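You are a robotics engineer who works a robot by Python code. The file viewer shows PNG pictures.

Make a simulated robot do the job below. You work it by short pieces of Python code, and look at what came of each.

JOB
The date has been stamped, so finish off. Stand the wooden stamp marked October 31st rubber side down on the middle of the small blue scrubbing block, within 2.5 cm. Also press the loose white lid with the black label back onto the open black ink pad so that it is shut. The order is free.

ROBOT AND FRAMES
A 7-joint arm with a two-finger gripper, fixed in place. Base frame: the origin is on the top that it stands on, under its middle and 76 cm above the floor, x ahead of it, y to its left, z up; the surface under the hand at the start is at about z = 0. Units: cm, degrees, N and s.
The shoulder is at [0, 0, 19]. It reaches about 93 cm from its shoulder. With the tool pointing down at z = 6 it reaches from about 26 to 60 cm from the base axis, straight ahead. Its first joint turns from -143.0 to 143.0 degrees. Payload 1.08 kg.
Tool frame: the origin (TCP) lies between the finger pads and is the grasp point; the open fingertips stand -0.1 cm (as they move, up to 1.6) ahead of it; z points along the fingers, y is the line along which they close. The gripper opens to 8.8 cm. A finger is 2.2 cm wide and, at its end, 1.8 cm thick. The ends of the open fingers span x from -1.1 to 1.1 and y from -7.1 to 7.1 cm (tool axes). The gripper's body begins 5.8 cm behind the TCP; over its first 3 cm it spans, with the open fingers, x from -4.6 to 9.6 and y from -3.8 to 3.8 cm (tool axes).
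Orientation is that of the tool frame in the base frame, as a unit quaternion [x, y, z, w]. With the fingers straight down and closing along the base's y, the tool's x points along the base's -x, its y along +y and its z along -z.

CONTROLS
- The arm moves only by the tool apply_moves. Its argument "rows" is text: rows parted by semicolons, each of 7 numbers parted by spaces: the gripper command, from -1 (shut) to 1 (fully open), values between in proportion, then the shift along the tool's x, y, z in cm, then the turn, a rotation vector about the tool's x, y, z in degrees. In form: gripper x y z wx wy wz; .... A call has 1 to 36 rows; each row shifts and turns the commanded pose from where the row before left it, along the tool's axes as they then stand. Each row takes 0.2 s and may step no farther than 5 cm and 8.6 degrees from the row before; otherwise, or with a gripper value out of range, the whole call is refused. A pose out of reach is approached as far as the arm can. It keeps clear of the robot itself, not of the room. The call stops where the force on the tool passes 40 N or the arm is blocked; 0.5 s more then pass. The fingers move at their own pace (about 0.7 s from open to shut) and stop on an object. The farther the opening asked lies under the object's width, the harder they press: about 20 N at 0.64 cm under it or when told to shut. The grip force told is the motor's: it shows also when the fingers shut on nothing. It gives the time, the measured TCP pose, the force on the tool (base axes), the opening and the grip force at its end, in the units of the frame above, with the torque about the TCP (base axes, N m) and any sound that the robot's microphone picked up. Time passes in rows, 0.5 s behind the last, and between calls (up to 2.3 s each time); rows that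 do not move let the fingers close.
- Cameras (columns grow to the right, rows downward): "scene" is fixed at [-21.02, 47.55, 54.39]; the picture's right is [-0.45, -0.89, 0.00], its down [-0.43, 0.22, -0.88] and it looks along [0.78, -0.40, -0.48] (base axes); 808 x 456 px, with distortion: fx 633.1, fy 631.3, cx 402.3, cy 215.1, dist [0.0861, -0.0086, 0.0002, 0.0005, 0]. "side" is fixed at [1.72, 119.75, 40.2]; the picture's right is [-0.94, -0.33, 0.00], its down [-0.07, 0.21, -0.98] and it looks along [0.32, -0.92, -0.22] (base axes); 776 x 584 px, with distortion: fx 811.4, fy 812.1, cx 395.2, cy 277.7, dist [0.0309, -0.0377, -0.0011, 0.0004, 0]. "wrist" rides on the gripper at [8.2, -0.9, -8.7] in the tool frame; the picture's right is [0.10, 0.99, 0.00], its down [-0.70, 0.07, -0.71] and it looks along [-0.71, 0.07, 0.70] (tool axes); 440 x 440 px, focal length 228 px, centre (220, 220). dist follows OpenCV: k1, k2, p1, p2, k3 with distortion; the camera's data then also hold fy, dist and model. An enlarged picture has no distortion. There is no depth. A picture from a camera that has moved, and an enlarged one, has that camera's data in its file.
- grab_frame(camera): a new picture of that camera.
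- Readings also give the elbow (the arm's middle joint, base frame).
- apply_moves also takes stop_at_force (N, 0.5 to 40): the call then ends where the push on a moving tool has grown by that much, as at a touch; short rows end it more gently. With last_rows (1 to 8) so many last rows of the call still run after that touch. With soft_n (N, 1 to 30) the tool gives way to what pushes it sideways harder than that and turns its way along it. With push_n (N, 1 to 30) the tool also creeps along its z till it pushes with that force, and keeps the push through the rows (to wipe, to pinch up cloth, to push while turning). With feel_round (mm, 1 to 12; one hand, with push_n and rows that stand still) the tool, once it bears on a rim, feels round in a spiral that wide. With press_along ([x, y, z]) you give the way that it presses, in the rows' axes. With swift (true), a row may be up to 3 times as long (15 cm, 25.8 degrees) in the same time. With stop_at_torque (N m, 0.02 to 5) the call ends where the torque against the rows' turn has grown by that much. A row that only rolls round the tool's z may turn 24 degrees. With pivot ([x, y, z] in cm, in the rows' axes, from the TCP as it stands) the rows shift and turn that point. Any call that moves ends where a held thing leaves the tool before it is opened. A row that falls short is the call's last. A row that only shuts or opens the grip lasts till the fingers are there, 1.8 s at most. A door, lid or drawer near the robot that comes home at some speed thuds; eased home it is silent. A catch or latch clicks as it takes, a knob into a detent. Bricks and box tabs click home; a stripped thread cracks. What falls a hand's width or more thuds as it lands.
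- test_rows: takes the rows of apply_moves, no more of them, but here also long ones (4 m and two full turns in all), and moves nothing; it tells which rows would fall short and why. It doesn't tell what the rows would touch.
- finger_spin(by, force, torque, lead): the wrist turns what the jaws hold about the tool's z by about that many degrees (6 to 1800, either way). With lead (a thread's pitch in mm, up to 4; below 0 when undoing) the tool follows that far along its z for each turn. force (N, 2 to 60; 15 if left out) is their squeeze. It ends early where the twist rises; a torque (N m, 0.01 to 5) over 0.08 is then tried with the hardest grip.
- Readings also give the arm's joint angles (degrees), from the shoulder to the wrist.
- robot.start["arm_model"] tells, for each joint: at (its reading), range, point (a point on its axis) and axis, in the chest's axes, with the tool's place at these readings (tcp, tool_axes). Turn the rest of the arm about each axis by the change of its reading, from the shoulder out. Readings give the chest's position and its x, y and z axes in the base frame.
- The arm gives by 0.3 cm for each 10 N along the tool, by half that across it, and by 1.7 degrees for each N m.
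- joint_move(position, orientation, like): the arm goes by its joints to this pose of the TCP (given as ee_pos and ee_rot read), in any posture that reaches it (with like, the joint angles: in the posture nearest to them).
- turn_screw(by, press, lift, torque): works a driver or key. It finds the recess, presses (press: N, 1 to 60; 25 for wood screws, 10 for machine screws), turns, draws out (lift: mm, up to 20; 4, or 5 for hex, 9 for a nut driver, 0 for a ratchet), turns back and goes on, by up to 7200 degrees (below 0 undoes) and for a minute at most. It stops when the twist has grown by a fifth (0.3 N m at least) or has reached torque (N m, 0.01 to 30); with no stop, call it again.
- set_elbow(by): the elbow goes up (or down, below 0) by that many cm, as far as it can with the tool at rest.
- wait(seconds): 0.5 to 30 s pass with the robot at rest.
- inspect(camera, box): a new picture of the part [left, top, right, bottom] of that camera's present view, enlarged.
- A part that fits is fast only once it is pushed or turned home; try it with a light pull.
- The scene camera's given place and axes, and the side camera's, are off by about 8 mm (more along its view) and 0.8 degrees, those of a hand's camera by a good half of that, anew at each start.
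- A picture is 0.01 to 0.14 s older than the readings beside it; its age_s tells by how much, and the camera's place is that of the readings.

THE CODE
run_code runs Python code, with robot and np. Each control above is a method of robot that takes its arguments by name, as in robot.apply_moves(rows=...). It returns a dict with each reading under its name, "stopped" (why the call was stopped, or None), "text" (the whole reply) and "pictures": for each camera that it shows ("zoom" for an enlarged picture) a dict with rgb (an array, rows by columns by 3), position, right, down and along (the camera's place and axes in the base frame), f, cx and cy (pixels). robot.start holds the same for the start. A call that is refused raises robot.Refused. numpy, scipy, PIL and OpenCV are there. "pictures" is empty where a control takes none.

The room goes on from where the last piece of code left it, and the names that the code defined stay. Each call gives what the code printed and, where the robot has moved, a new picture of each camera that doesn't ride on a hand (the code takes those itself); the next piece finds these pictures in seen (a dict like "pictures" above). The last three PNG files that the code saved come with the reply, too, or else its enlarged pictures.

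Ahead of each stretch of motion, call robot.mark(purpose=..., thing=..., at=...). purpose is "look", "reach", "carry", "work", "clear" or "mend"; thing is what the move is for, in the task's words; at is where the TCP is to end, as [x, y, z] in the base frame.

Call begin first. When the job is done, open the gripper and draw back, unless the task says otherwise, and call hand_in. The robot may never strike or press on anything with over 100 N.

Request:
begin()

```text
The code runs in /workdir/runs/start0.
time_s: 0.0
ee_pos: [37.1, 33.81, 26.35]
ee_rot: [0.0, 1.0, 0.0, 0.0]
ft_force: [0.5, 1.0, -0.4]
wrist_torque: [0.03, 0.0, 0.02]
finger_gap: 8.79
grasp_force: 0.0
joint angles: [-38.2, 15.4, -3.0, 13.3, 4.2, 26.7, 41.8]
elbow: [23.74, 22.07, 54.03]
chest position: [-0.03, 0.02, 27.46]
chest axes: [[1.0, 0.0002, 0.0], [-0.0002, 1.0, 0.0], [0.0, 0.0, 1.0]]
at 0 s; pictures: scene, side
```

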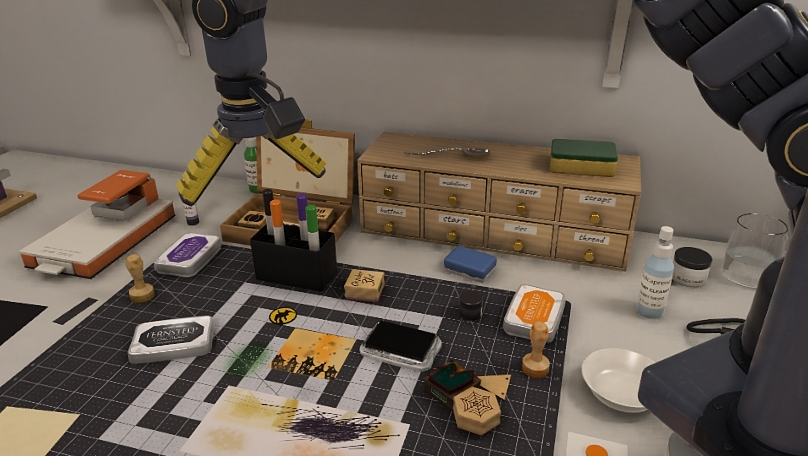

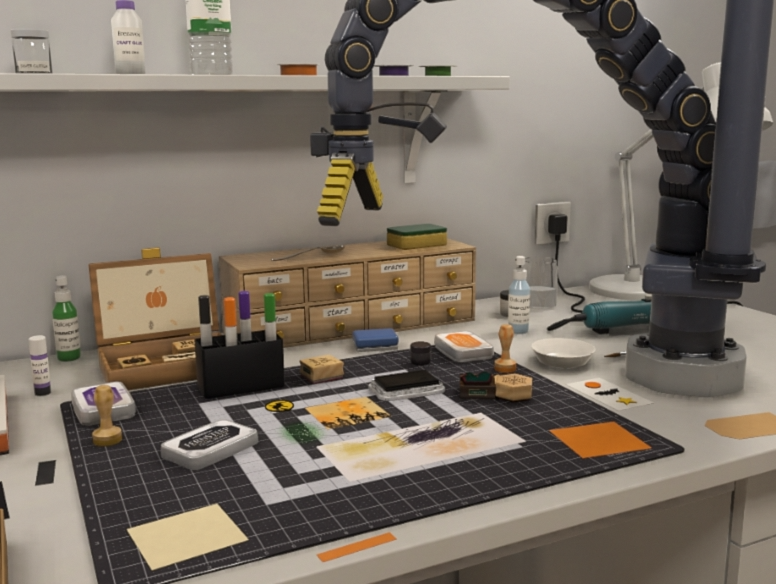

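```python
from PIL import Image
import cv2
print(robot.start.keys())
print(robot.start['arm_model'])
for k,v in robot.start['pictures'].items(): print(k,{a:b for a,b in v.items() if a!='rgb'})
z1=robot.inspect(camera='scene',box=[330,230,510,380])
z2=robot.inspect(camera='scene',box=[110,290,240,380])
w=robot.grab_frame(camera='wrist')
print(z1['text']);print({a:b for a,b in z1['pictures']['zoom'].items() if a!='rgb'})
Image.fromarray(z1['pictures']['zoom']['rgb']).save('a.png')
Image.fromarray(z2['pictures']['zoom']['rgb']).save('b.png')
Image.fromarray(w['pictures']['wrist']['rgb']).resize((880,880)).save('c.png')
print({a:b for a,b in w['pictures']['wrist'].items() if a!='rgb'})
```

```text
dict_keys(['stopped', 'text', 'time_s', 'ee_pos', 'ee_rot', 'ft_force', 'wrist_torque', 'finger_gap', 'grasp_force', 'joint angles', 'elbow', 'chest position', 'chest axes', 'pictures', 'arm_model'])
{'at': [-38.23, 15.45, -2.99, 13.34, 4.18, 26.72, 41.83], 'range': [[-141.0, 141.0], [-24.0, 37.0], [-36.0, 36.0], [-17.0, 37.0], [-164.0, 164.0], [-39.0, 39.0], [-172.0, 172.0]], 'point': [[0.0, 0.0, -8.5], [3.43, 2.7, 10.22], [9.62, 7.95, 17.95], [23.84, 21.85, 26.57], [27.95, 25.53, 25.62], [37.13, 33.75, 16.36], [37.13, 33.75, 10.36]], 'axis': [[0.0, 0.0, -1.0], [-1.8564, 2.3567, 0.0], [1.0847, 0.8544, -1.4468], [-2.6984, 2.9387, -0.2875], [0.7341, 0.6574, -0.1704], [-2.0014, 2.2349, -0.0002], [0.0003, 0.0002, -1.0]], 'slides': [False, False, False, False, False, False, False], 'tcp': [37.13, 33.75, -1.13], 'tool_axes': [[-1.0, -0.0002, -0.0003], [-0.0002, 1.0, 0.0002], [0.0003, 0.0002, -1.0]]}
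scene {'position': array([-21.02,  47.55,  54.39]), 'right': array([-0.451 , -0.8925,  0.    ]), 'down': array([-0.4263,  0.2154, -0.8786]), 'along': array([ 0.7842, -0.3962, -0.4776]), 'f': 633.1, 'cx': 402.3, 'cy': 215.1, 'fy': 631.3, 'dist': array([ 0.0861, -0.0086,  0.0002,  0.0005,  0.    ]), 'model': 'radial', 'age_s': 0.05}
wrist {'position': array([29.02, 32.99, 35.1 ]), 'right': array([-0.1021,  0.9948, -0.0011]), 'down': array([0.7007, 0.0727, 0.7098]), 'along': array([ 0.7062,  0.0717, -0.7044]), 'f': 227.8, 'cx': 220.0, 'cy': 220.0, 'age_s': 0.034}
side {'position': array([  1.72, 119.75,  40.2 ]), 'right': array([-0.9436, -0.3312,  0.    ]), 'down': array([-0.0724,  0.2063, -0.9758]), 'along': array([ 0.3231, -0.9207, -0.2186]), 'f': 811.4, 'cx': 395.2, 'cy': 277.7, 'fy': 812.1, 'dist': array([ 0.0309, -0.0377, -0.0011,  0.0004,  0.    ]), 'model': 'radial', 'age_s': 0.04}
3.05 times; it has an f, cx and cy of its own
{'position': array([-21.02,  47.55,  54.39]), 'right': array([-0.451 , -0.8925,  0.    ]), 'down': array([-0.4263,  0.2154, -0.8786]), 'along': array([ 0.7842, -0.3962, -0.4776]), 'f': 1928.9, 'cx': 350.3, 'cy': -45.6, 'age_s': 0.05}
{'position': array([29.02, 32.99, 35.1 ]), 'right': array([-0.1021,  0.9948, -0.0011]), 'down': array([0.7007, 0.0727, 0.7098]), 'along': array([ 0.7062,  0.0717, -0.7044]), 'f': 227.8, 'cx': 220.0, 'cy': 220.0, 'age_s': 0.034}
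at 0 s; pictures: a.png, b.png, c.png
```

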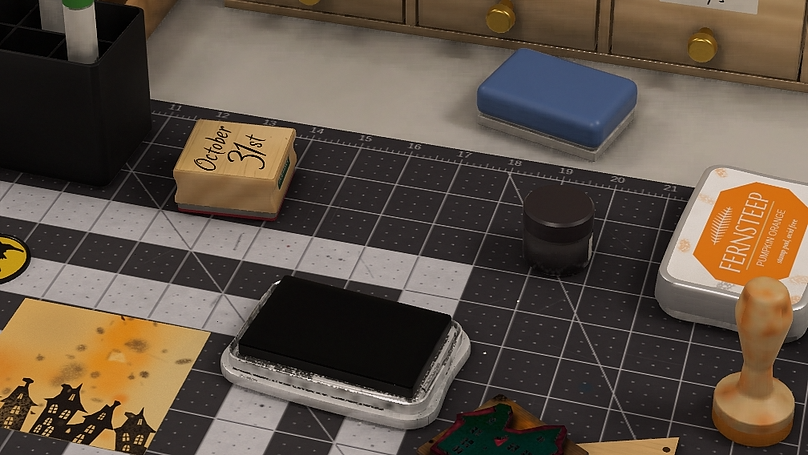

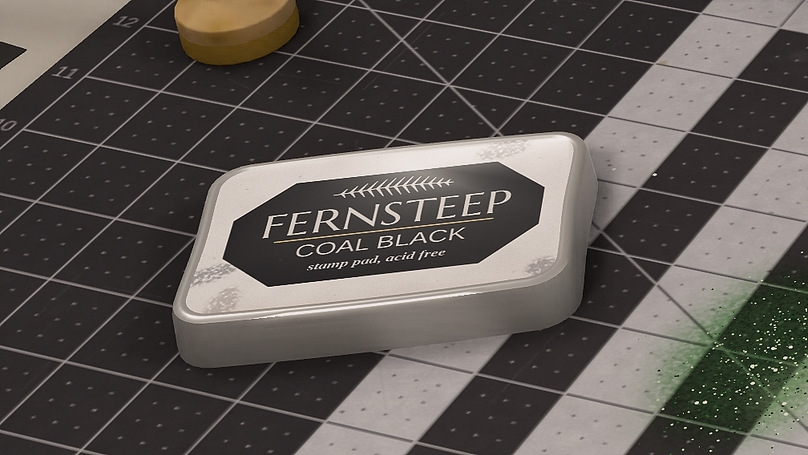

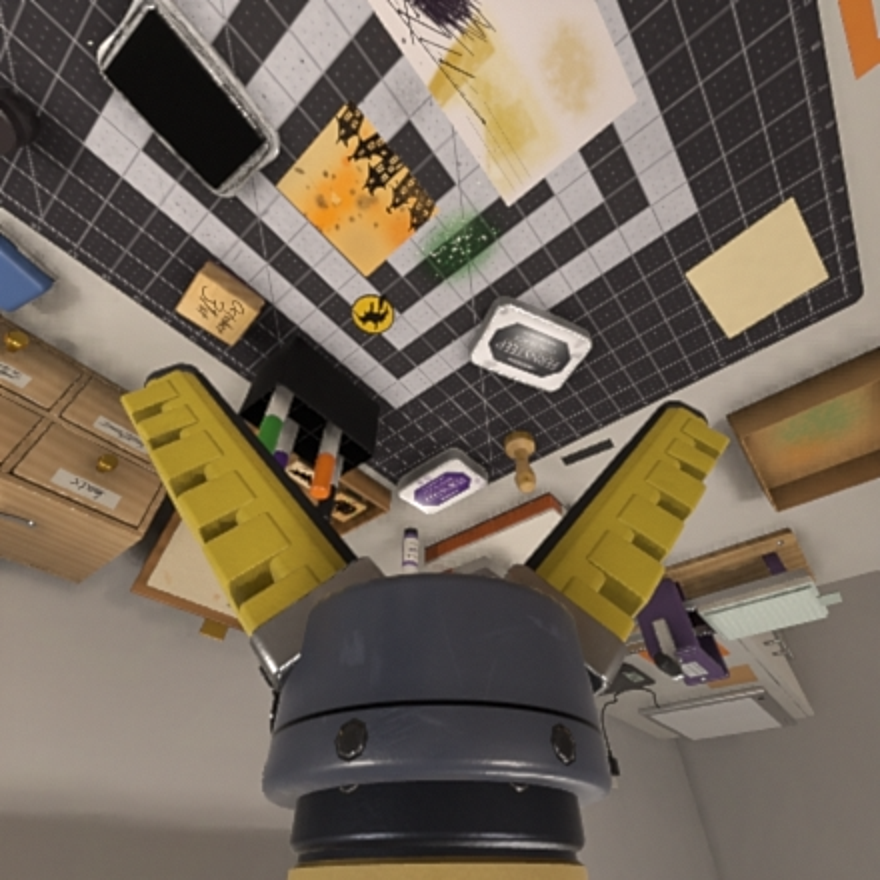

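```python
P={}
def zoom(cam,box,name):
    z=robot.inspect(camera=cam,box=box)['pictures']['zoom']; P[name]=z
    Image.fromarray(z['rgb']).save(name+'.png'); print(name,z['rgb'].shape,z['f'],z['cx'],z['cy']); return z
P['s_a']=z1['pictures']['zoom'];P['s_lid']=z2['pictures']['zoom'];P['w0']=w['pictures']['wrist']
zoom('side',[150,400,280,490],'d_lid')
zoom('side',[350,345,470,425],'d_pad')
zoom('side',[285,310,415,400],'d_stamp')
```

```text
d_lid (584, 776, 3) 4858.2 1464.5 -707.6
d_pad (584, 776, 3) 5247.6 292.4 -401.3
d_stamp (584, 776, 3) 4842.4 657.6 -169.1
at 0 s; pictures: d_lid.png, d_pad.png, d_stamp.png
```

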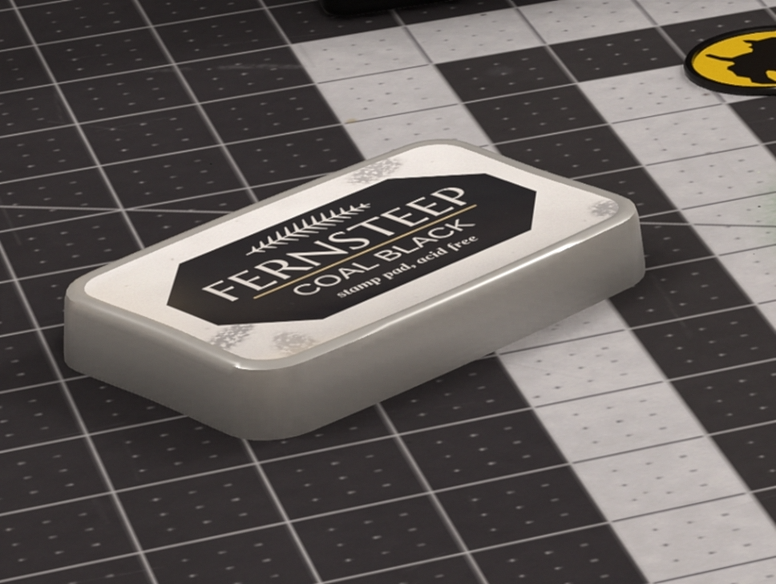

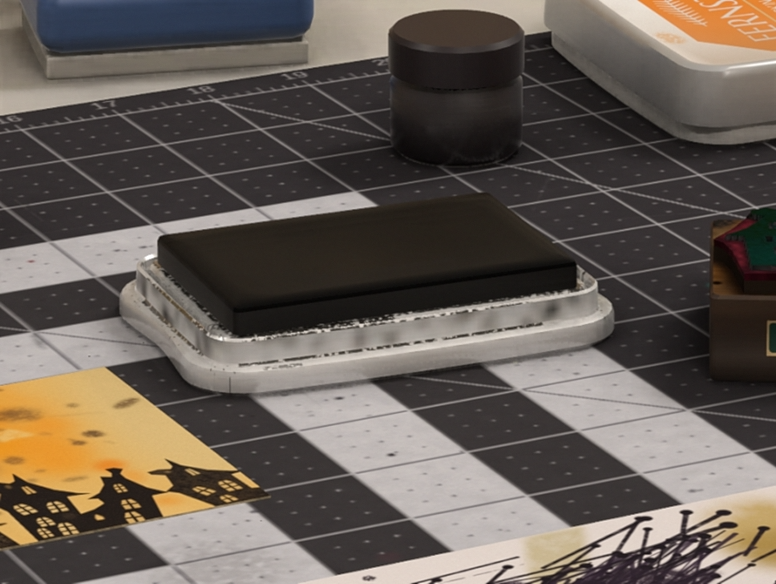

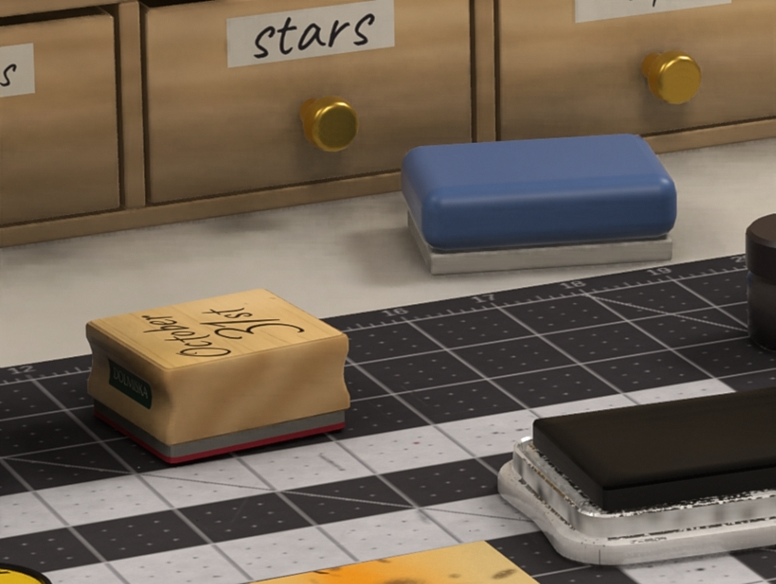

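```python
zoom('scene',[335,305,470,381],'s_pad')
zoom('scene',[300,245,435,321],'s_stamp')
zoom('scene',[405,225,540,301],'s_blue')
```

```text
s_pad (455, 808, 3) 3798.4 402.9 -538.2
s_stamp (455, 808, 3) 3795.6 612.1 -179.7
s_blue (455, 808, 3) 3787.2 -14.3 -59.2
at 0 s; pictures: s_pad.png, s_stamp.png, s_blue.png
```

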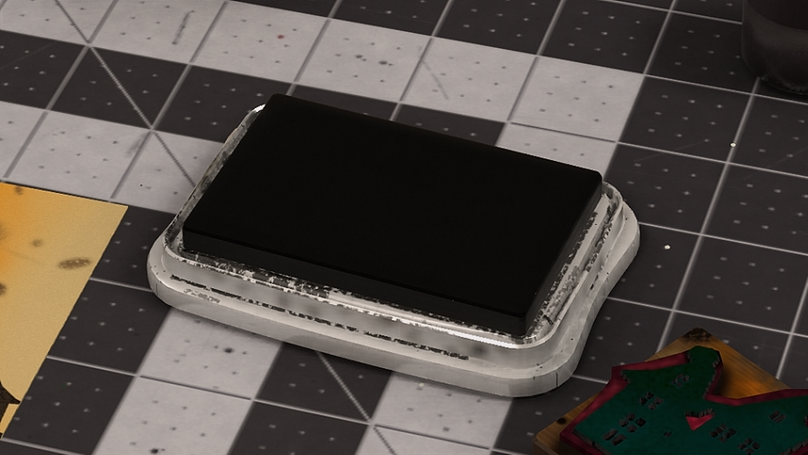

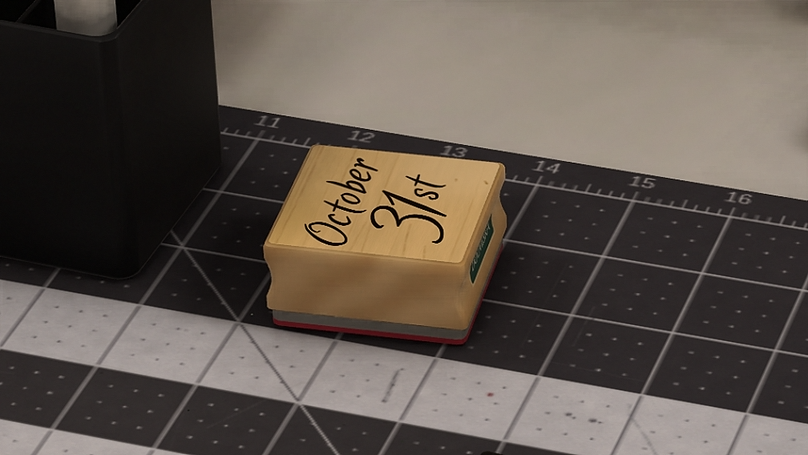

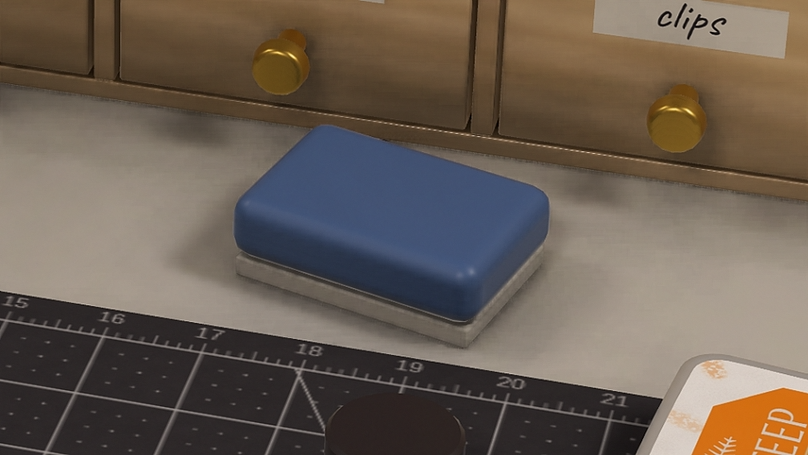

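```python
zoom('wrist',[220,130,310,220],'w_lid')
zoom('wrist',[35,0,155,120],'w_pad')
zoom('wrist',[0,70,140,210],'w_stamp')
```

```text
w_lid (440, 440, 3) 1113.5 -0.0 440.0
w_pad (440, 440, 3) 835.2 678.3 806.7
w_stamp (440, 440, 3) 715.9 691.4 471.4
at 0 s; pictures: w_lid.png, w_pad.png, w_stamp.png
```

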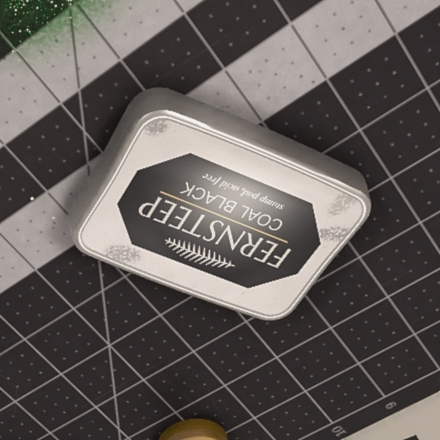

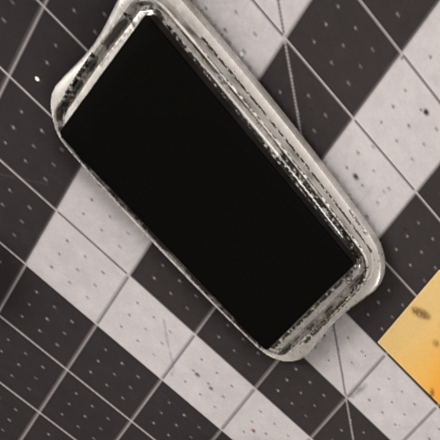

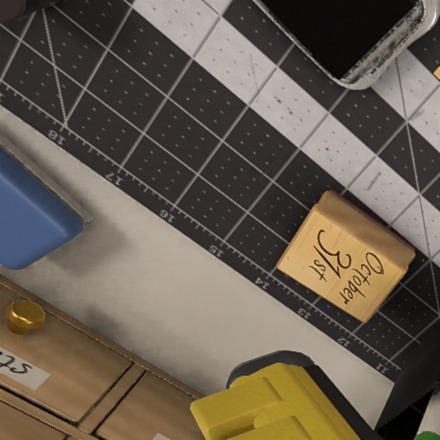

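```python
from scipy.spatial.transform import Rotation as Rot
def Rc(c): return np.array([c['right'],c['down'],c['along']])
def proj(c,X):
    X=np.asarray(X,float); q=(X-c['position'])@Rc(c).T
    x=q[...,0]/q[...,2]; y=q[...,1]/q[...,2]
    if 'dist' in c:
        k1,k2,p1,p2,k3=c['dist']; r2=x*x+y*y; s=1+k1*r2+k2*r2**2+k3*r2**3
        x,y=x*s+2*p1*x*y+p2*(r2+2*x*x), y*s+p1*(r2+2*y*y)+2*p2*x*y
    return np.stack([c['f']*x+c['cx'],c.get('fy',c['f'])*y+c['cy']],-1)
def ray(c,uv):
    uv=np.asarray(uv,float)
    x=(uv[0]-c['cx'])/c['f']; y=(uv[1]-c['cy'])/c.get('fy',c['f'])
    if 'dist' in c:
        K=np.array([[c['f'],0,c['cx']],[0,c['fy'],c['cy']],[0,0,1]])
        x,y=cv2.undistortPoints(uv.reshape(1,1,2),K,np.array(c['dist'])).ravel()
    d=np.array([x,y,1.])@Rc(c); return d/np.linalg.norm(d)
def onz(c,uv,z):
    d=ray(c,uv); return c['position']+d*(z-c['position'][2])/d[2]
def tri(obs):
    A=np.zeros((3,3));b=np.zeros(3)
    for c,uv in obs:
        d=ray(c,uv);M=np.eye(3)-np.outer(d,d);A+=M;b+=M@c['position']
    X=np.linalg.solve(A,b)
    return X,[float(np.linalg.norm(np.cross(X-c['position'],ray(c,uv)))) for c,uv in obs]
def topdown(c,x0,x1,y0,y1,z=0,s=14):
    xs=np.arange(x1,x0,-1/s);ys=np.arange(y1,y0,-1/s)
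    X,Y=np.meshgrid(xs,ys,indexing='ij')
    uv=proj(c,np.stack([X,Y,np.full_like(X,z)],-1)).astype(np.float32)
    return cv2.remap(c['rgb'],uv[...,0],uv[...,1],cv2.INTER_CUBIC)
S=robot.start['pictures']
for n,k in zip('abc',['scene','side','wrist']):
    Image.fromarray(topdown(S[k],0,70,-15,65,0,12)).save(n+'.png')
np.set_printoptions(precision=2,suppress=True)
# pad top corners
for a,b,c in [((273,95),(158,235),(268,350)),((183,229),(235,312),(345,260)),((526,317),(576,262),(139,20)),((602,173),(487,193),(60,136))]:
    print(tri([(P['s_pad'],a),(P['d_pad'],b),(P['w_pad'],c)]))
```

```text
(array([40.11, 19.54,  2.14]), [0.3535616717391086, 0.1526758225286535, 0.33610882028113176])
(array([37.11, 22.88,  1.91]), [0.5067061272342552, 0.1260781660722781, 0.465309686763434])
(array([31.43, 17.86,  1.95]), [0.39060926926297, 0.3338308130530023, 0.40676262708573785])
(array([34.43, 14.49,  2.13]), [0.25039174632633326, 0.3066847265354008, 0.3138847502861789])
at 0 s; pictures: a.png, b.png, c.png
```

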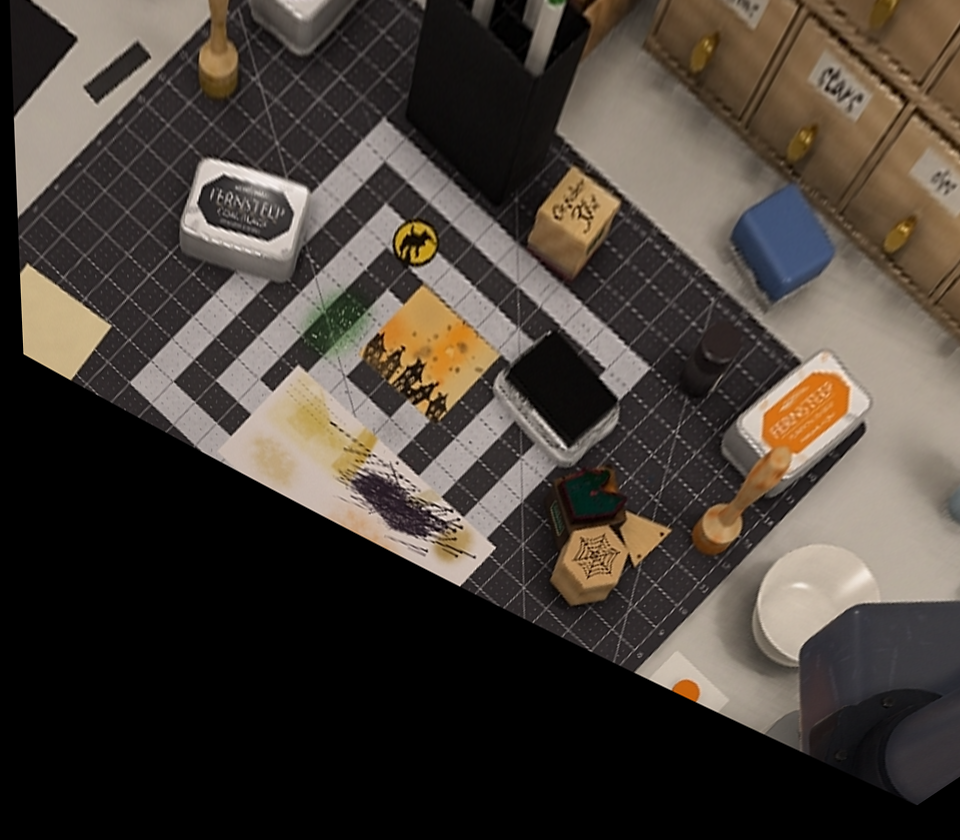

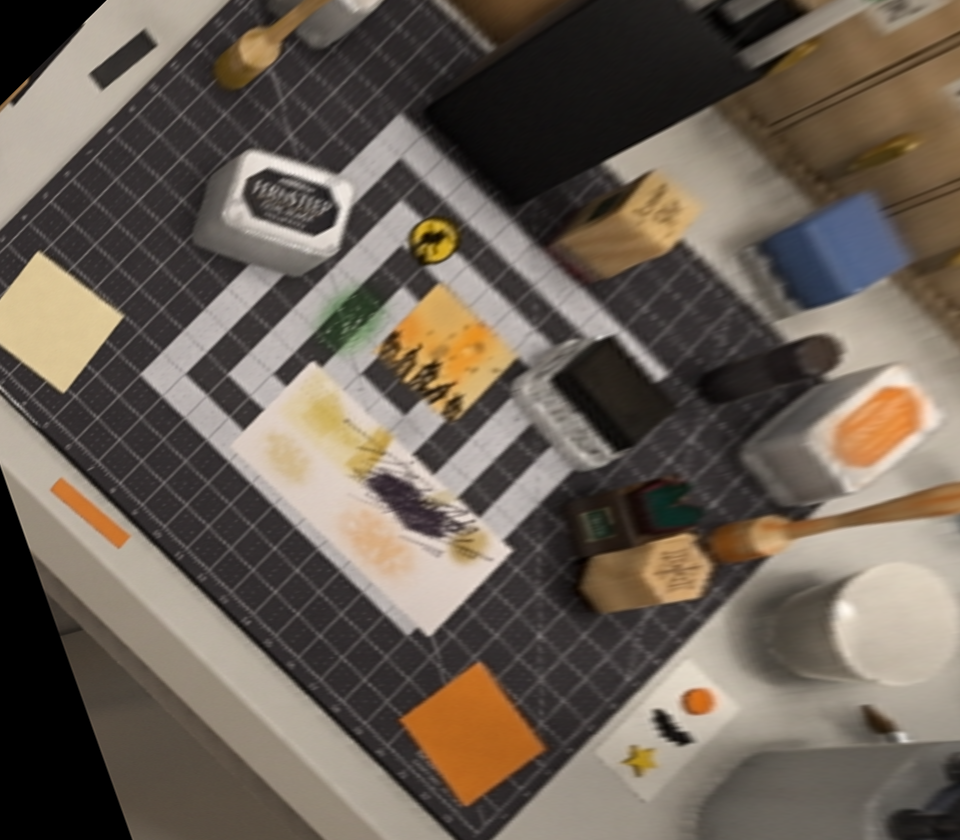

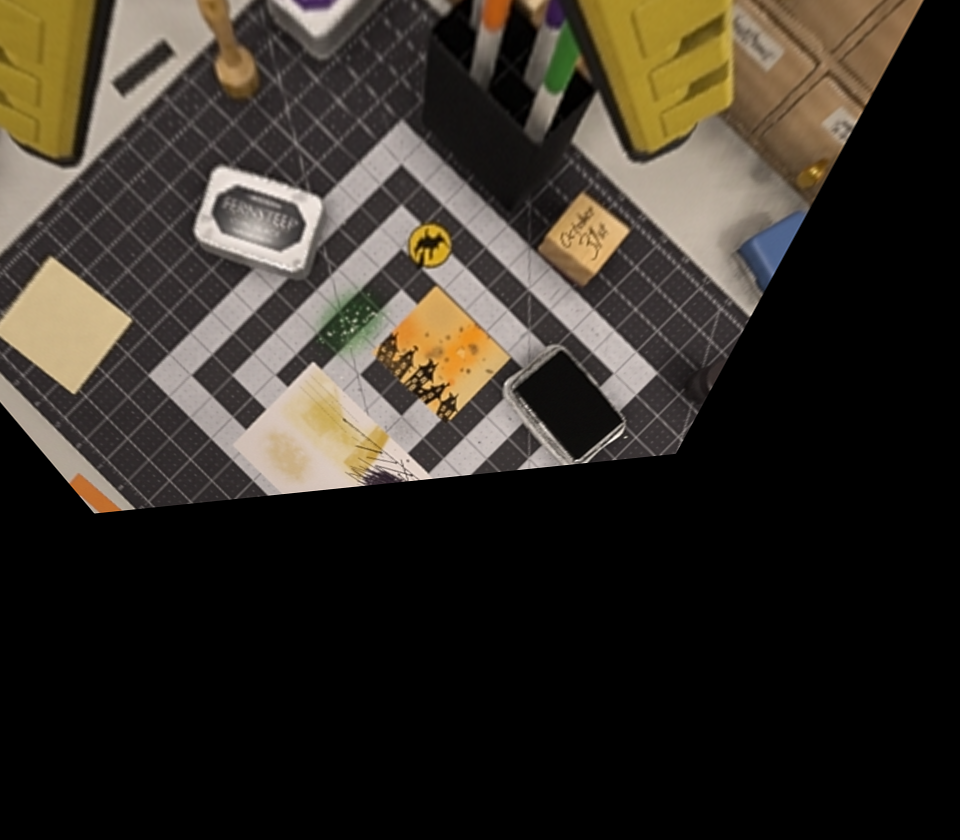

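```python
from scipy.optimize import least_squares
from scipy.ndimage import map_coordinates, gaussian_filter1d
# provisional mat frame (M frame ~ base frame), pitch 2.52
PITCH=2.52
O=np.array([59.95,31.7,0.]); ang=np.radians(225)
eu=np.array([np.cos(ang),np.sin(ang),0]); ev=np.array([-np.sqrt(.5),np.sqrt(.5),0])
def G(u,v): return O+PITCH*(np.asarray(u)[...,None]*eu+np.asarray(v)[...,None]*ev)
def corr(c,p):
    d=dict(c); R=Rot.from_rotvec(np.radians(p[3:6])).as_matrix()
    d['position']=c['position']+p[:3]
    for k in('right','down','along'): d[k]=R@c[k]
    return d
def ortho(c):
    d=dict(c);U,_,Vt=np.linalg.svd(Rc(c));R=U@Vt
    d['right'],d['down'],d['along']=R;return d
def tiles(cam,boxes): return [ortho(robot.inspect(camera=cam,box=list(map(int,b)))['pictures']['zoom']) for b in boxes]
T={}
T['scene']=tiles('scene',[(x,y,x+202,y+114) for x in(0,190,380) for y in(235,340)])
T['side']=tiles('side',[(x,y,x+170,y+128) for x in(55,210,365,520) for y in(335,455)])
WB=[(x,y,x+147,y+147) for x in(0,146,293) for y in(0,146)]
T['w0']=tiles('wrist',WB)
def td2base(r,cn): return np.array([70-r/12,65-cn/12,0])
init={'scene':[((0,0),(388,119)),((0,12),(131,383)),((12,0),(651,367)),((2,2),(389,203)),((2,10),(217,381))],
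'side':[((0,0),(402,114)),((0,12),(141,375)),((2,2),(403,202)),((2,10),(229,375)),((12,12),(409,634))],
'w0':[((0,0),(402,121)),((0,12),(149,375)),((12,0),(657,376)),((2,2),(403,206)),((2,10),(233,376))]}
C0={}
for k in init:
    c=ortho(S['wrist' if k=='w0' else k])
    uv=np.array([proj(c,td2base(b[1],b[0])) for a,b in init[k]]);X=np.array([G(*a) for a,b in init[k]])
    r=least_squares(lambda p:np.r_[(proj(corr(c,p),X)-uv).ravel()/0.7,p/1.],np.zeros(6));C0[k]=r.x;print(k,r.x,r.fun)
def measure(c,half=0.35):
    g=c['rgb'].astype(float).mean(2);H,W=g.shape;out=[]
    col=c['rgb'].astype(float); sat=col.max(2)-col.min(2)
    t=np.linspace(-half,half,57)/PITCH
    for fam in(0,1):
      for i in range(-6,19):
        for j in np.arange(-6,19,0.5):
            s=j+(np.linspace(0.1,0.46,12) if j%1==0 else np.linspace(0.04,0.4,12))
            u0,v0=(i,s.mean()) if fam==0 else (s.mean(),i)
            if not(-5.1<=u0<=17.1 and -2.1<=v0<=14.1): continue
            X0=G(u0,v0)
            if (X0-c['position'])@c['along']<2: continue
            q=proj(c,X0)
            if not(0<q[0]<W and 0<q[1]<H): continue
            A,B=np.meshgrid(i+t,s)
            uv=proj(c,G(A,B) if fam==0 else G(B,A))-0.5*PIXOFF
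            if uv.min()<1 or uv[...,0].max()>W-2 or uv[...,1].max()>H-2: continue
            pat=map_coordinates(g,[uv[...,1],uv[...,0]],order=1)
            if map_coordinates(sat,[uv[...,1],uv[...,0]],order=1).mean()>22: continue
            pr=gaussian_filter1d(np.median(pat,0),1.)
            l,r_=pr[:7].mean(),pr[-7:].mean()
            bg=(l+r_)/2
            d=(pr-np.linspace(l,r_,len(pr)))*(1 if bg<105 else -1)
            m=d.max()
            if m<14 or abs(l-r_)>0.3*m: continue
            k=d.argmax(); w=np.clip(d-0.4*m,0,None); idx=np.nonzero(w)[0]
            if idx[-1]-idx[0]+1!=len(idx) or len(idx)>24: continue
            tt=(w*t).sum()/w.sum()
            Xm=G(i+tt,s.mean()) if fam==0 else G(s.mean(),i+tt)
            out.append((fam,i,*proj(c,Xm)))
    return np.array(out).reshape(-1,4)
PIXOFF=1  # pixel centres at +0.5
def line_res(c,m):
    fam=m[:,0];i=m[:,1]
    A=np.where(fam[:,None]==0,G(i,0*i),G(0*i,i));D=np.where(fam[:,None]==0,ev,eu)
    n=np.cross(A-c['position'],D)@Rc(c).T
    x=np.stack([(m[:,2]-c['cx'])/c['f'],(m[:,3]-c['cy'])/c['f'],np.ones(len(m))],1)
    return (n*x).sum(1)/np.linalg.norm(n[:,:2],axis=1)*c['f']
def fitcam(tl,p,halves=(0.6,0.35,0.35),verbose=True):
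    for h in halves:
        ms=[measure(corr(c,p),h) for c in tl]
        f=lambda p:np.concatenate([line_res(corr(c,p),m) for c,m in zip(tl,ms) if len(m)])
        r=least_squares(f,p,loss='cauchy',f_scale=0.5);p=r.x
    e=f(p)
    if verbose: print(p,len(e),'med abs px',np.median(abs(e)),'90%',np.percentile(abs(e),90))
    return p,ms
CP={};MS={}
for k in T: CP[k],MS[k]=fitcam(T[k],C0[k])
```

```text
scene [ 0.33 -1.48 -0.32  1.07 -0.15 -0.47] [-0.84 -0.26  0.58 -0.24  0.79  0.43 -0.67  0.59 -0.01 -0.38  0.33 -1.48
 -0.32  1.07 -0.15 -0.47]
side [ 0.08 -1.27 -0.29  0.39 -0.33  0.  ] [ 0.67  0.15  0.47 -0.14 -0.82 -0.09 -0.23 -0.08 -0.13  0.19  0.08 -1.27
 -0.29  0.39 -0.33  0.  ]
w0 [-0.14  0.04  0.38  0.27  0.14  0.13] [-0.47 -0.09  0.33 -0.36  0.03  0.03  0.27 -0.01 -0.23  0.42 -0.14  0.04
  0.38  0.27  0.14  0.13]
[ 0.48 -0.63 -0.81  0.6  -0.36 -0.96] 560 med abs px 0.07284281927668187 90% 0.20558442353510548
[ 0.39 -1.7  -1.02  0.06 -0.39 -0.05] 712 med abs px 0.08812086674180702 90% 0.2052564782236924
[-0.45 -0.24  0.27  0.52 -0.08 -0.11] 431 med abs px 0.061225356856477516 90% 0.1468130393726817
at 0 s; pictures: 031_zoom.png, 032_zoom.png, 033_zoom.png
```

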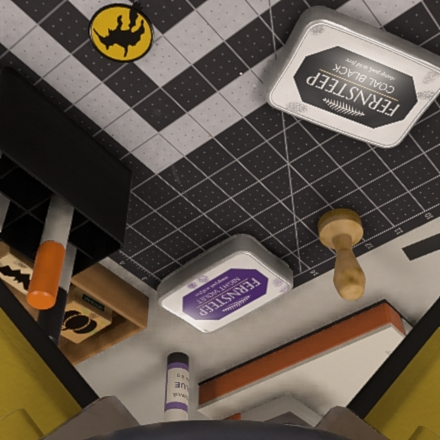

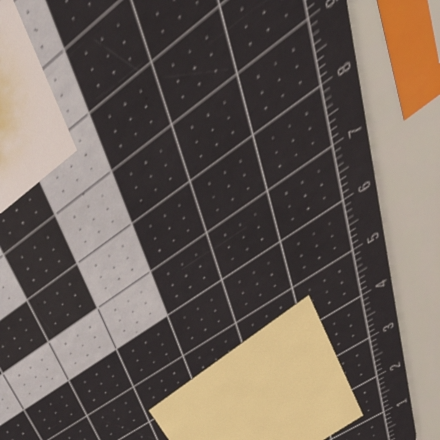

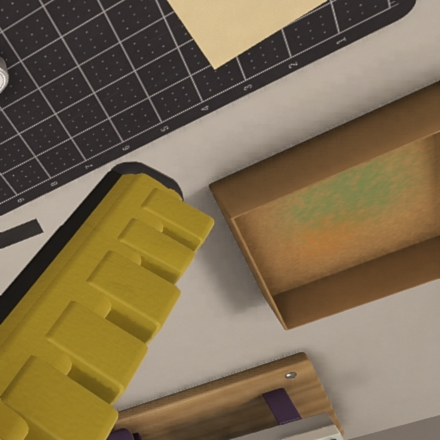

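```python
def CC(name):
    k={'s':'scene','d':'side','w':'w0'}[name[0]]; return corr(ortho(P[name]),CP[k])
def T3(*a):
    X,e=tri([(CC(n),np.array(uv)+0.5) for n,uv in zip(a[::2],a[1::2])]); print(X,np.array(e)); return X
print('pad');pad=np.array([T3('s_pad',a,'d_pad',b,'w_pad',c) for a,b,c in [((273,93),(158,235),(268,351)),((182,229),(235,312),(345,260)),((526,317),(576,262),(139,20)),((603,172),(487,192),(59,136))]])
print('lid label')
lab=np.array([T3('s_lid',a,'d_lid',b,'w_lid',c) for a,b,c in [((236,218),(179,264),(309,267)),((224,253),(165,303),(320,237)),((265,286),(203,325),(297,200)),((492,262),(531,229),(192,153)),((545,213),(536,191),(132,172)),((544,181),(489,173),(117,202)),((499,162),(396,177),(150,249)),((292,183),(227,232),(273,287))]])
print('stamp');st=np.array([T3('s_stamp',a,'d_stamp',b,'w_stamp',c) for a,b,c in [((312,145),(85,322),(364,322)),((264,244),(166,368),(411,262)),((465,263),(347,335),(319,203)),((503,163),(263,289),(276,266))]])
zoom('scene',[165,105,345,215],'s_g');zoom('side',[295,125,425,230],'d_g')
zoom('wrist',[40,130,400,400],'w_g')
```

```text
pad
[40.09 18.96  1.68] [0.03 0.02 0.04]
[37.02 22.43  1.54] [0.12 0.06 0.16]
[31.3  17.44  1.52] [0.1  0.05 0.08]
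[34.34 13.93  1.61] [0.01 0.03 0.04]
lid label
[52.23 46.83  2.06] [0.19 0.31 0.17]
[51.86 47.32  1.33] [0.18 0.7  0.57]
[51.3  46.55  0.43] [0.17 1.05 0.89]
[48.17 41.49  1.33] [0.23 0.06 0.19]
[49.16 39.73  1.35] [0.12 0.09 0.04]
[50.38 39.43  1.43] [0.12 0.08 0.04]
[51.8  40.6   1.66] [0.33 0.12 0.38]
[52.51 45.4   2.38] [0.2  0.14 0.32]
stamp
[52.08 17.66  2.36] [0.02 0.03 0.04]
[48.33 20.7   2.55] [0.2  0.19 0.26]
[45.52 16.86  2.46] [0.2  0.08 0.19]
[49.06 13.96  2.37] [0.02 0.01 0.02]
s_g (455, 808, 3) 2619.7 1007.6 455.5
d_g (584, 776, 3) 4522.2 584.0 848.8
w_g (440, 440, 3) 278.4 220.0 171.1
at 0 s; pictures: s_g.png, d_g.png, w_g.png
```

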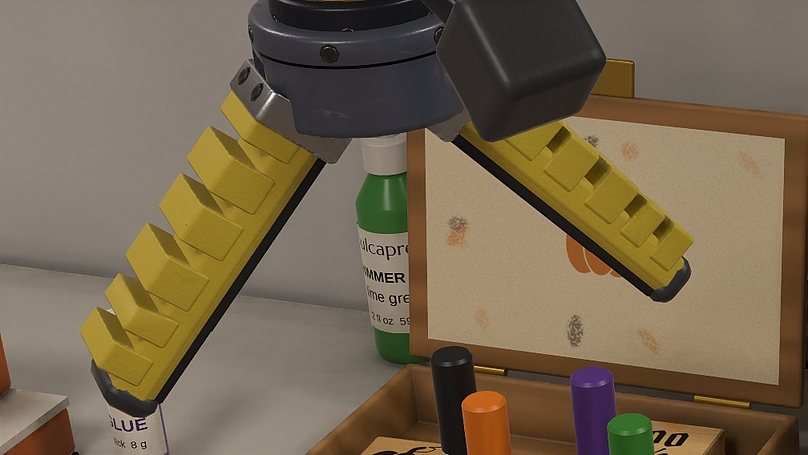

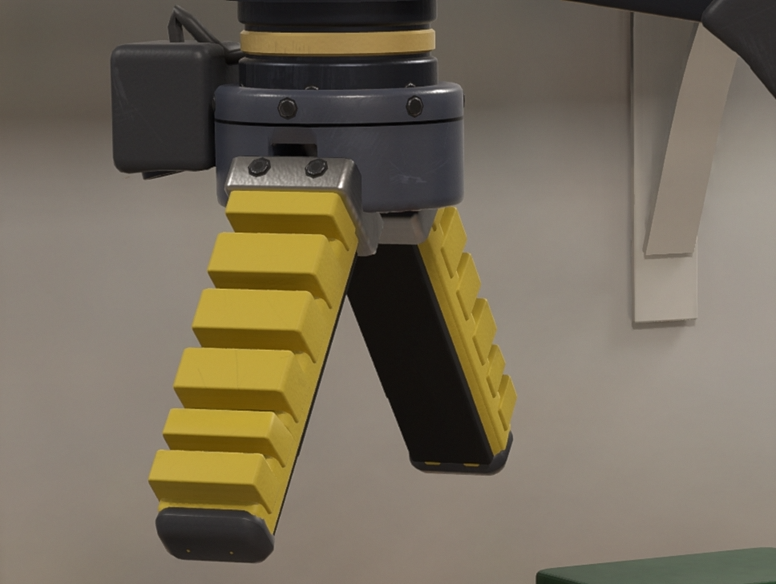

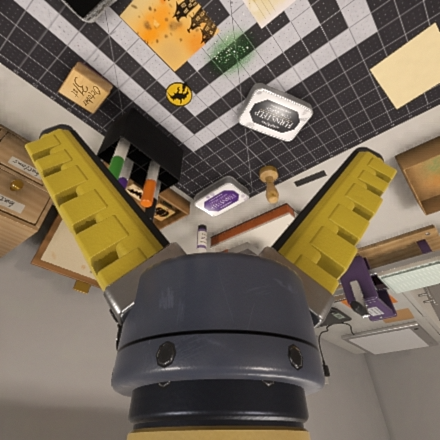

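```python
def onplane(c,uv,p0,n):
    d=ray(c,np.array(uv)+.5);n=np.array(n,float);return c['position']+d*((np.array(p0)-c['position'])@n)/(d@n)
print('finger corners')
T3('s_g',(96,306),'d_g',(262,455))
T3('s_g',(121,273),'d_g',(273,414))
T3('s_g',(147,224),'d_g',(292,352))
T3('s_g',(181,173),'d_g',(309,292))
T3('s_g',(210,126),'d_g',(324,235))
T3('s_g',(244,75),'d_g',(259,167))
T3('s_g',(257,92),'d_g',(316,168))
for uv in [(325,163),(158,403),(150,415),(110,408),(92,365),(453,141),(651,294),(660,301),(688,270)]:
    print(uv,onplane(CC('s_g'),uv,[35.9,0,0],[1,0,0]))
Image.fromarray(np.hstack([topdown(CC(n),44,57,37,50,1.38,34) for n in('s_lid','d_lid','w_lid')])).save('a.png')
Image.fromarray(np.hstack([topdown(CC(n),29,42,12,25,1.6,34) for n in('s_pad','d_pad','w_pad')])).save('b.png')
Image.fromarray(np.hstack([T['w0'][1]['rgb'],T['w0'][5]['rgb']])).save('c.png')
```

```text
finger corners
[35.91 40.46 28.4 ] [0.45 0.45]
[35.95 39.8  29.07] [0.42 0.42]
[35.83 39.07 30.16] [0.42 0.42]
[35.83 38.16 31.2 ] [0.41 0.41]
[35.81 37.38 32.19] [0.38 0.38]
[37.5  36.21 33.03] [0. 0.]
[36.29 36.21 33.02] [0.01 0.01]
(325, 163) [35.9  35.03 31.21]
(158, 403) [35.9  39.58 26.22]
(150, 415) [35.9  39.81 25.97]
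(110, 408) [35.9  40.63 26.36]
(92, 365) [35.9  40.84 27.5 ]
(453, 141) [35.9  32.04 31.16]
(651, 294) [35.9  27.56 26.23]
(660, 301) [35.9  27.34 25.99]
(688, 270) [35.9  26.54 26.66]
at 0 s; pictures: a.png, b.png, c.png
```

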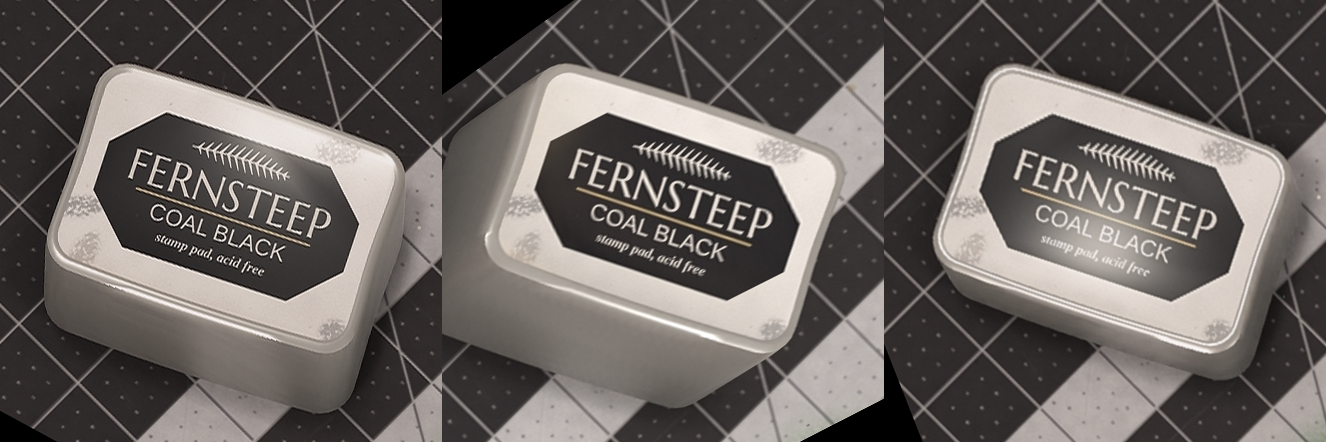

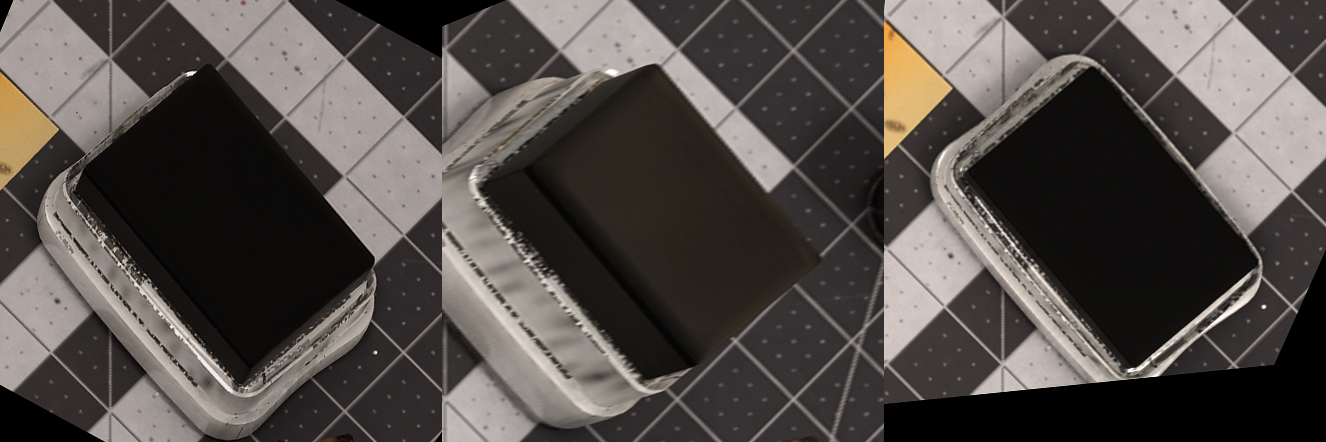

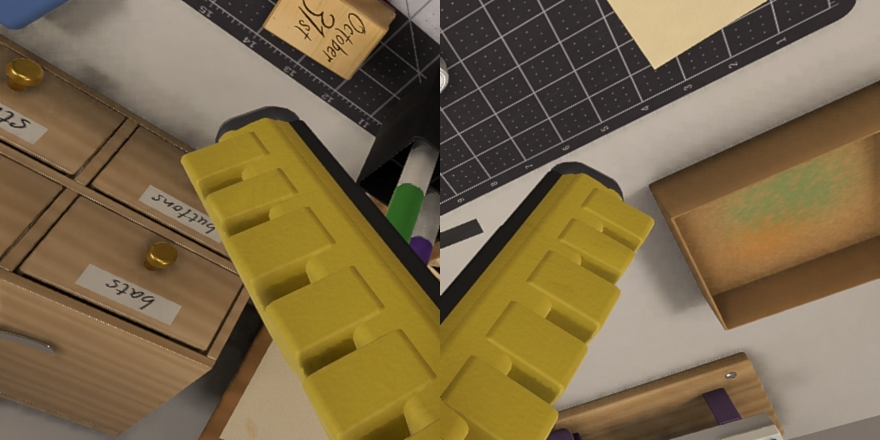

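```python
R0=Rot.from_quat([0,1,0,0])
def tool(yaw,ly=0,lx=0):
    # yaw about base z from the start attitude; ly, lx: lean about the tool's y and x
    return Rot.from_euler('z',yaw,degrees=True)*R0*Rot.from_rotvec(np.radians([lx,ly,0]))
def onerow(p0,r0,p1,r1,g=1):
    d=r0.inv().apply(np.array(p1)-p0);w=np.degrees((r0.inv()*r1).as_rotvec())
    return ' '.join(f'{v:.4f}' for v in [g,*d,*w])
p0=np.array(robot.start['ee_pos']);r0=Rot.from_quat(robot.start['ee_rot'])
for yaw in(73,-107):
  for ly in(0,10,20,30):
    r1=tool(yaw,-ly if yaw==73 else ly)
    t=robot.test_rows(rows=onerow(p0,r0,[51.2,43.7,2.2],r1))
    print(yaw,ly,r1.apply([0,0,1]),t['text'])
print(t.keys())
```

```text
73 0 [ 0.  0. -1.] would fall short: row 1 (row 1: the arm can't take that pose from this posture; short by 11.8 cm and 29.0 degrees; no clear posture reaches the last pose from here; it does with the tool turned by [29.0, -9.0, 0.0] degrees about the base axes)
73 10 [ 0.05  0.17 -0.98] would fall short: row 1 (row 1: the arm can't take that pose from this posture; short by 7.3 cm and 18.0 degrees; no clear posture reaches the last pose from here; it does with the tool turned by [7.0, -13.0, -2.0] degrees about the base axes)
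73 20 [ 0.1   0.33 -0.94] would fall short: row 1 (row 1: the arm can't take that pose from this posture; short by 2.3 cm and 5.0 degrees; no clear posture reaches the last pose from here; it does with the tool turned by [-4.0, -13.0, -5.0] degrees about the base axes)
73 30 [ 0.15  0.48 -0.87] every row is in reach
-107 0 [ 0.  0. -1.] would fall short: row 1 (row 1: the arm can't take that pose from this posture; short by 11.5 cm and 41.0 degrees; no clear posture reaches the last pose from here; it does with the tool turned by [29.0, -9.0, 0.0] degrees about the base axes)
-107 10 [ 0.05  0.17 -0.98] would fall short: row 1 (row 1: the arm can't take that pose from this posture; short by 8.1 cm and 29.0 degrees; no clear posture reaches the last pose from here; it does with the tool turned by [7.0, -13.0, -2.0] degrees about the base axes)
-107 20 [ 0.1   0.33 -0.94] would fall short: row 1 (row 1: the arm can't take that pose from this posture; short by 3.5 cm and 12.0 degrees; no clear posture reaches the last pose from here; it does with the tool turned by [14.0, -4.0, 0.0] degrees about the base axes)
-107 30 [ 0.15  0.48 -0.87] every row is in reach
dict_keys(['stopped', 'text', 'every row is in reach', 'pictures'])
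at 0 s; pictures: scene, side
```

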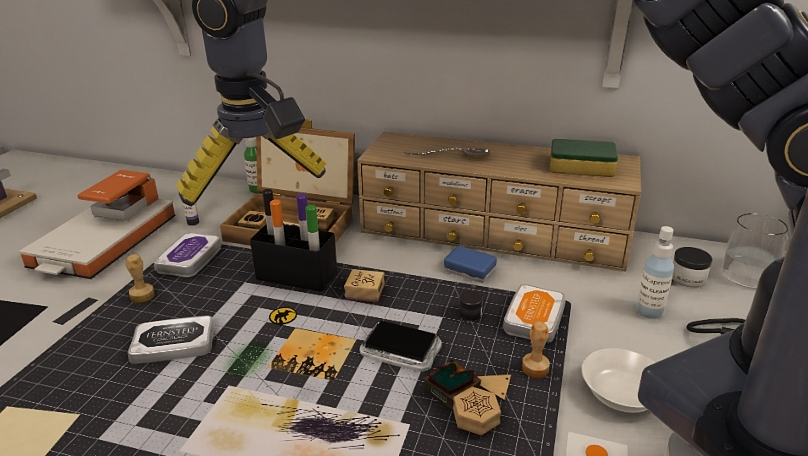

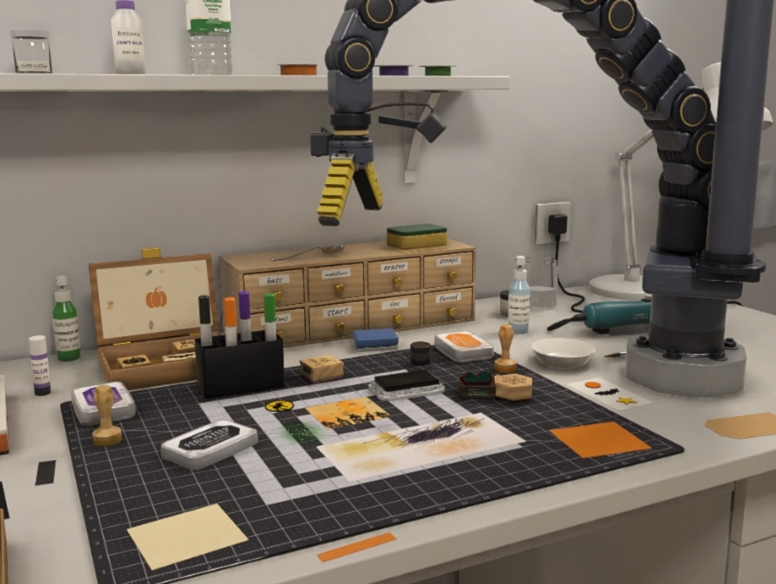

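```python
def reach(p,r,pa=None,ra=None):
    t=robot.test_rows(rows=onerow(p0 if pa is None else pa,r0 if ra is None else ra,p,r));return t['text']
for lx in(0,-4,4,-8,8):
  for ly in(18,20,22,24,26,28):
    r1=tool(73,-ly,lx)
    t=reach([51.2,43.7,1.8],r1)
    if t.startswith('every'): print(lx,ly,r1.apply([0,0,1]),t);break
for yaw in(41,):
  for ly in(0,15,20,25,28,32):
    print(yaw,ly,reach([35.9,18.4,2.2],tool(yaw,-ly)),'|',reach([35.9,18.4,6],tool(yaw,-ly)))
for z in (3,6,10): print(z,reach([51.2,43.7,z],tool(73,-26)))
print('stamp',reach([49,17.5,2.5],tool(-38)),reach([49,17.5,2.5],tool(52)))
print('blue');
T3('s_blue',(236,275),'d_stamp',(431,274))
T3('s_blue',(467,347),'d_stamp',(672,257))
print(onz(CC('s_blue'),(544,262),-0.3),onz(CC('d_stamp'),(407,228),-0.3))
print('knobs');T3('s_blue',(279,68),'d_stamp',(335,125));T3('s_blue',(676,124),'d_stamp',(679,78))
```

```text
0 26 [ 0.13  0.42 -0.9 ] every row is in reach
4 22 [ 0.17  0.34 -0.92] every row is in reach
8 20 [ 0.23  0.29 -0.93] every row is in reach
41 0 every row is in reach | every row is in reach
41 15 every row is in reach | every row is in reach
41 20 every row is in reach | every row is in reach
41 25 every row is in reach | every row is in reach
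41 28 every row is in reach | every row is in reach
41 32 every row is in reach | every row is in reach
3 every row is in reach
6 every row is in reach
10 every row is in reach
stamp every row is in reach every row is in reach
blue
[48.66  3.98 -0.29] [0.04 0.04]
[43.03  0.69 -0.24] [0.01 0.01]
[45.34 -3.25 -0.3 ] [50.92  0.21 -0.3 ]
knobs
[53.07  0.02  2.4 ] [0.02 0.02]
[45.64 -7.44  2.41] [0.03 0.03]
at 0 s; pictures: scene, side
```

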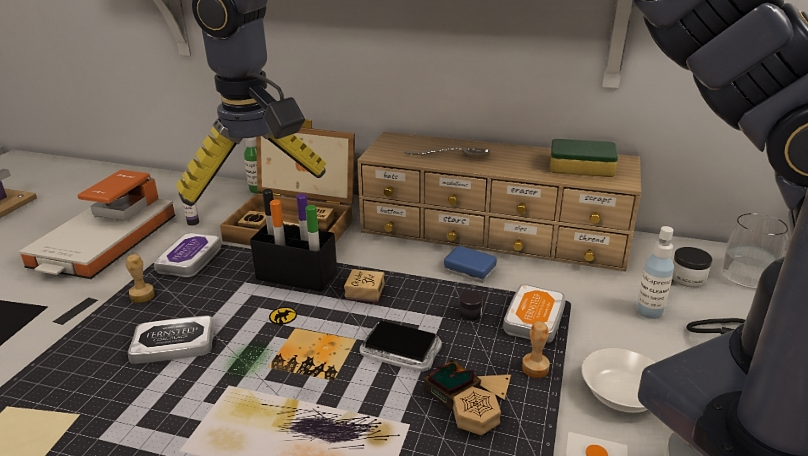

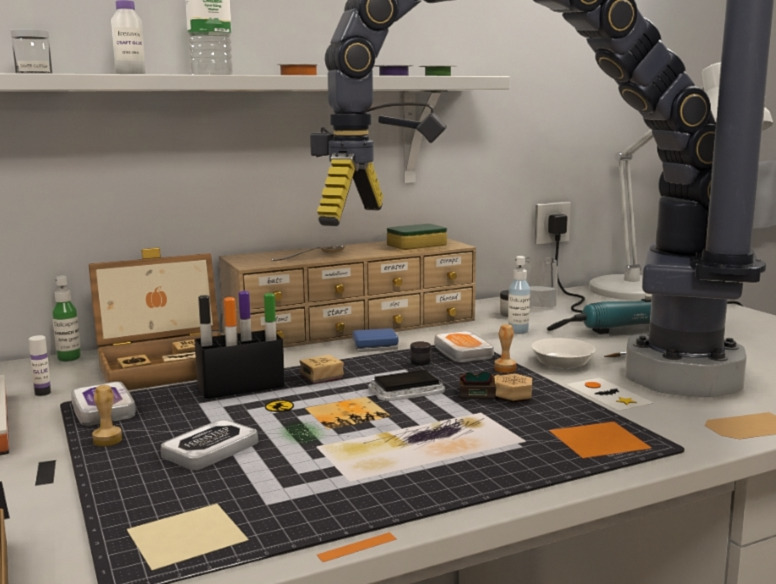

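```python
zoom('scene',[215,180,415,305],'s_pen');zoom('side',[180,275,360,410],'d_pen')
Image.fromarray(np.hstack([topdown(CC(n),44,54,12,22,2.37,40) for n in('s_stamp','d_stamp','w_stamp')])).save('a.png')
```

```text
s_pen (455, 808, 3) 2303.4 719.2 127.9
d_pen (584, 776, 3) 3505.0 927.9 12.2
at 0 s; pictures: s_pen.png, d_pen.png, a.png
```

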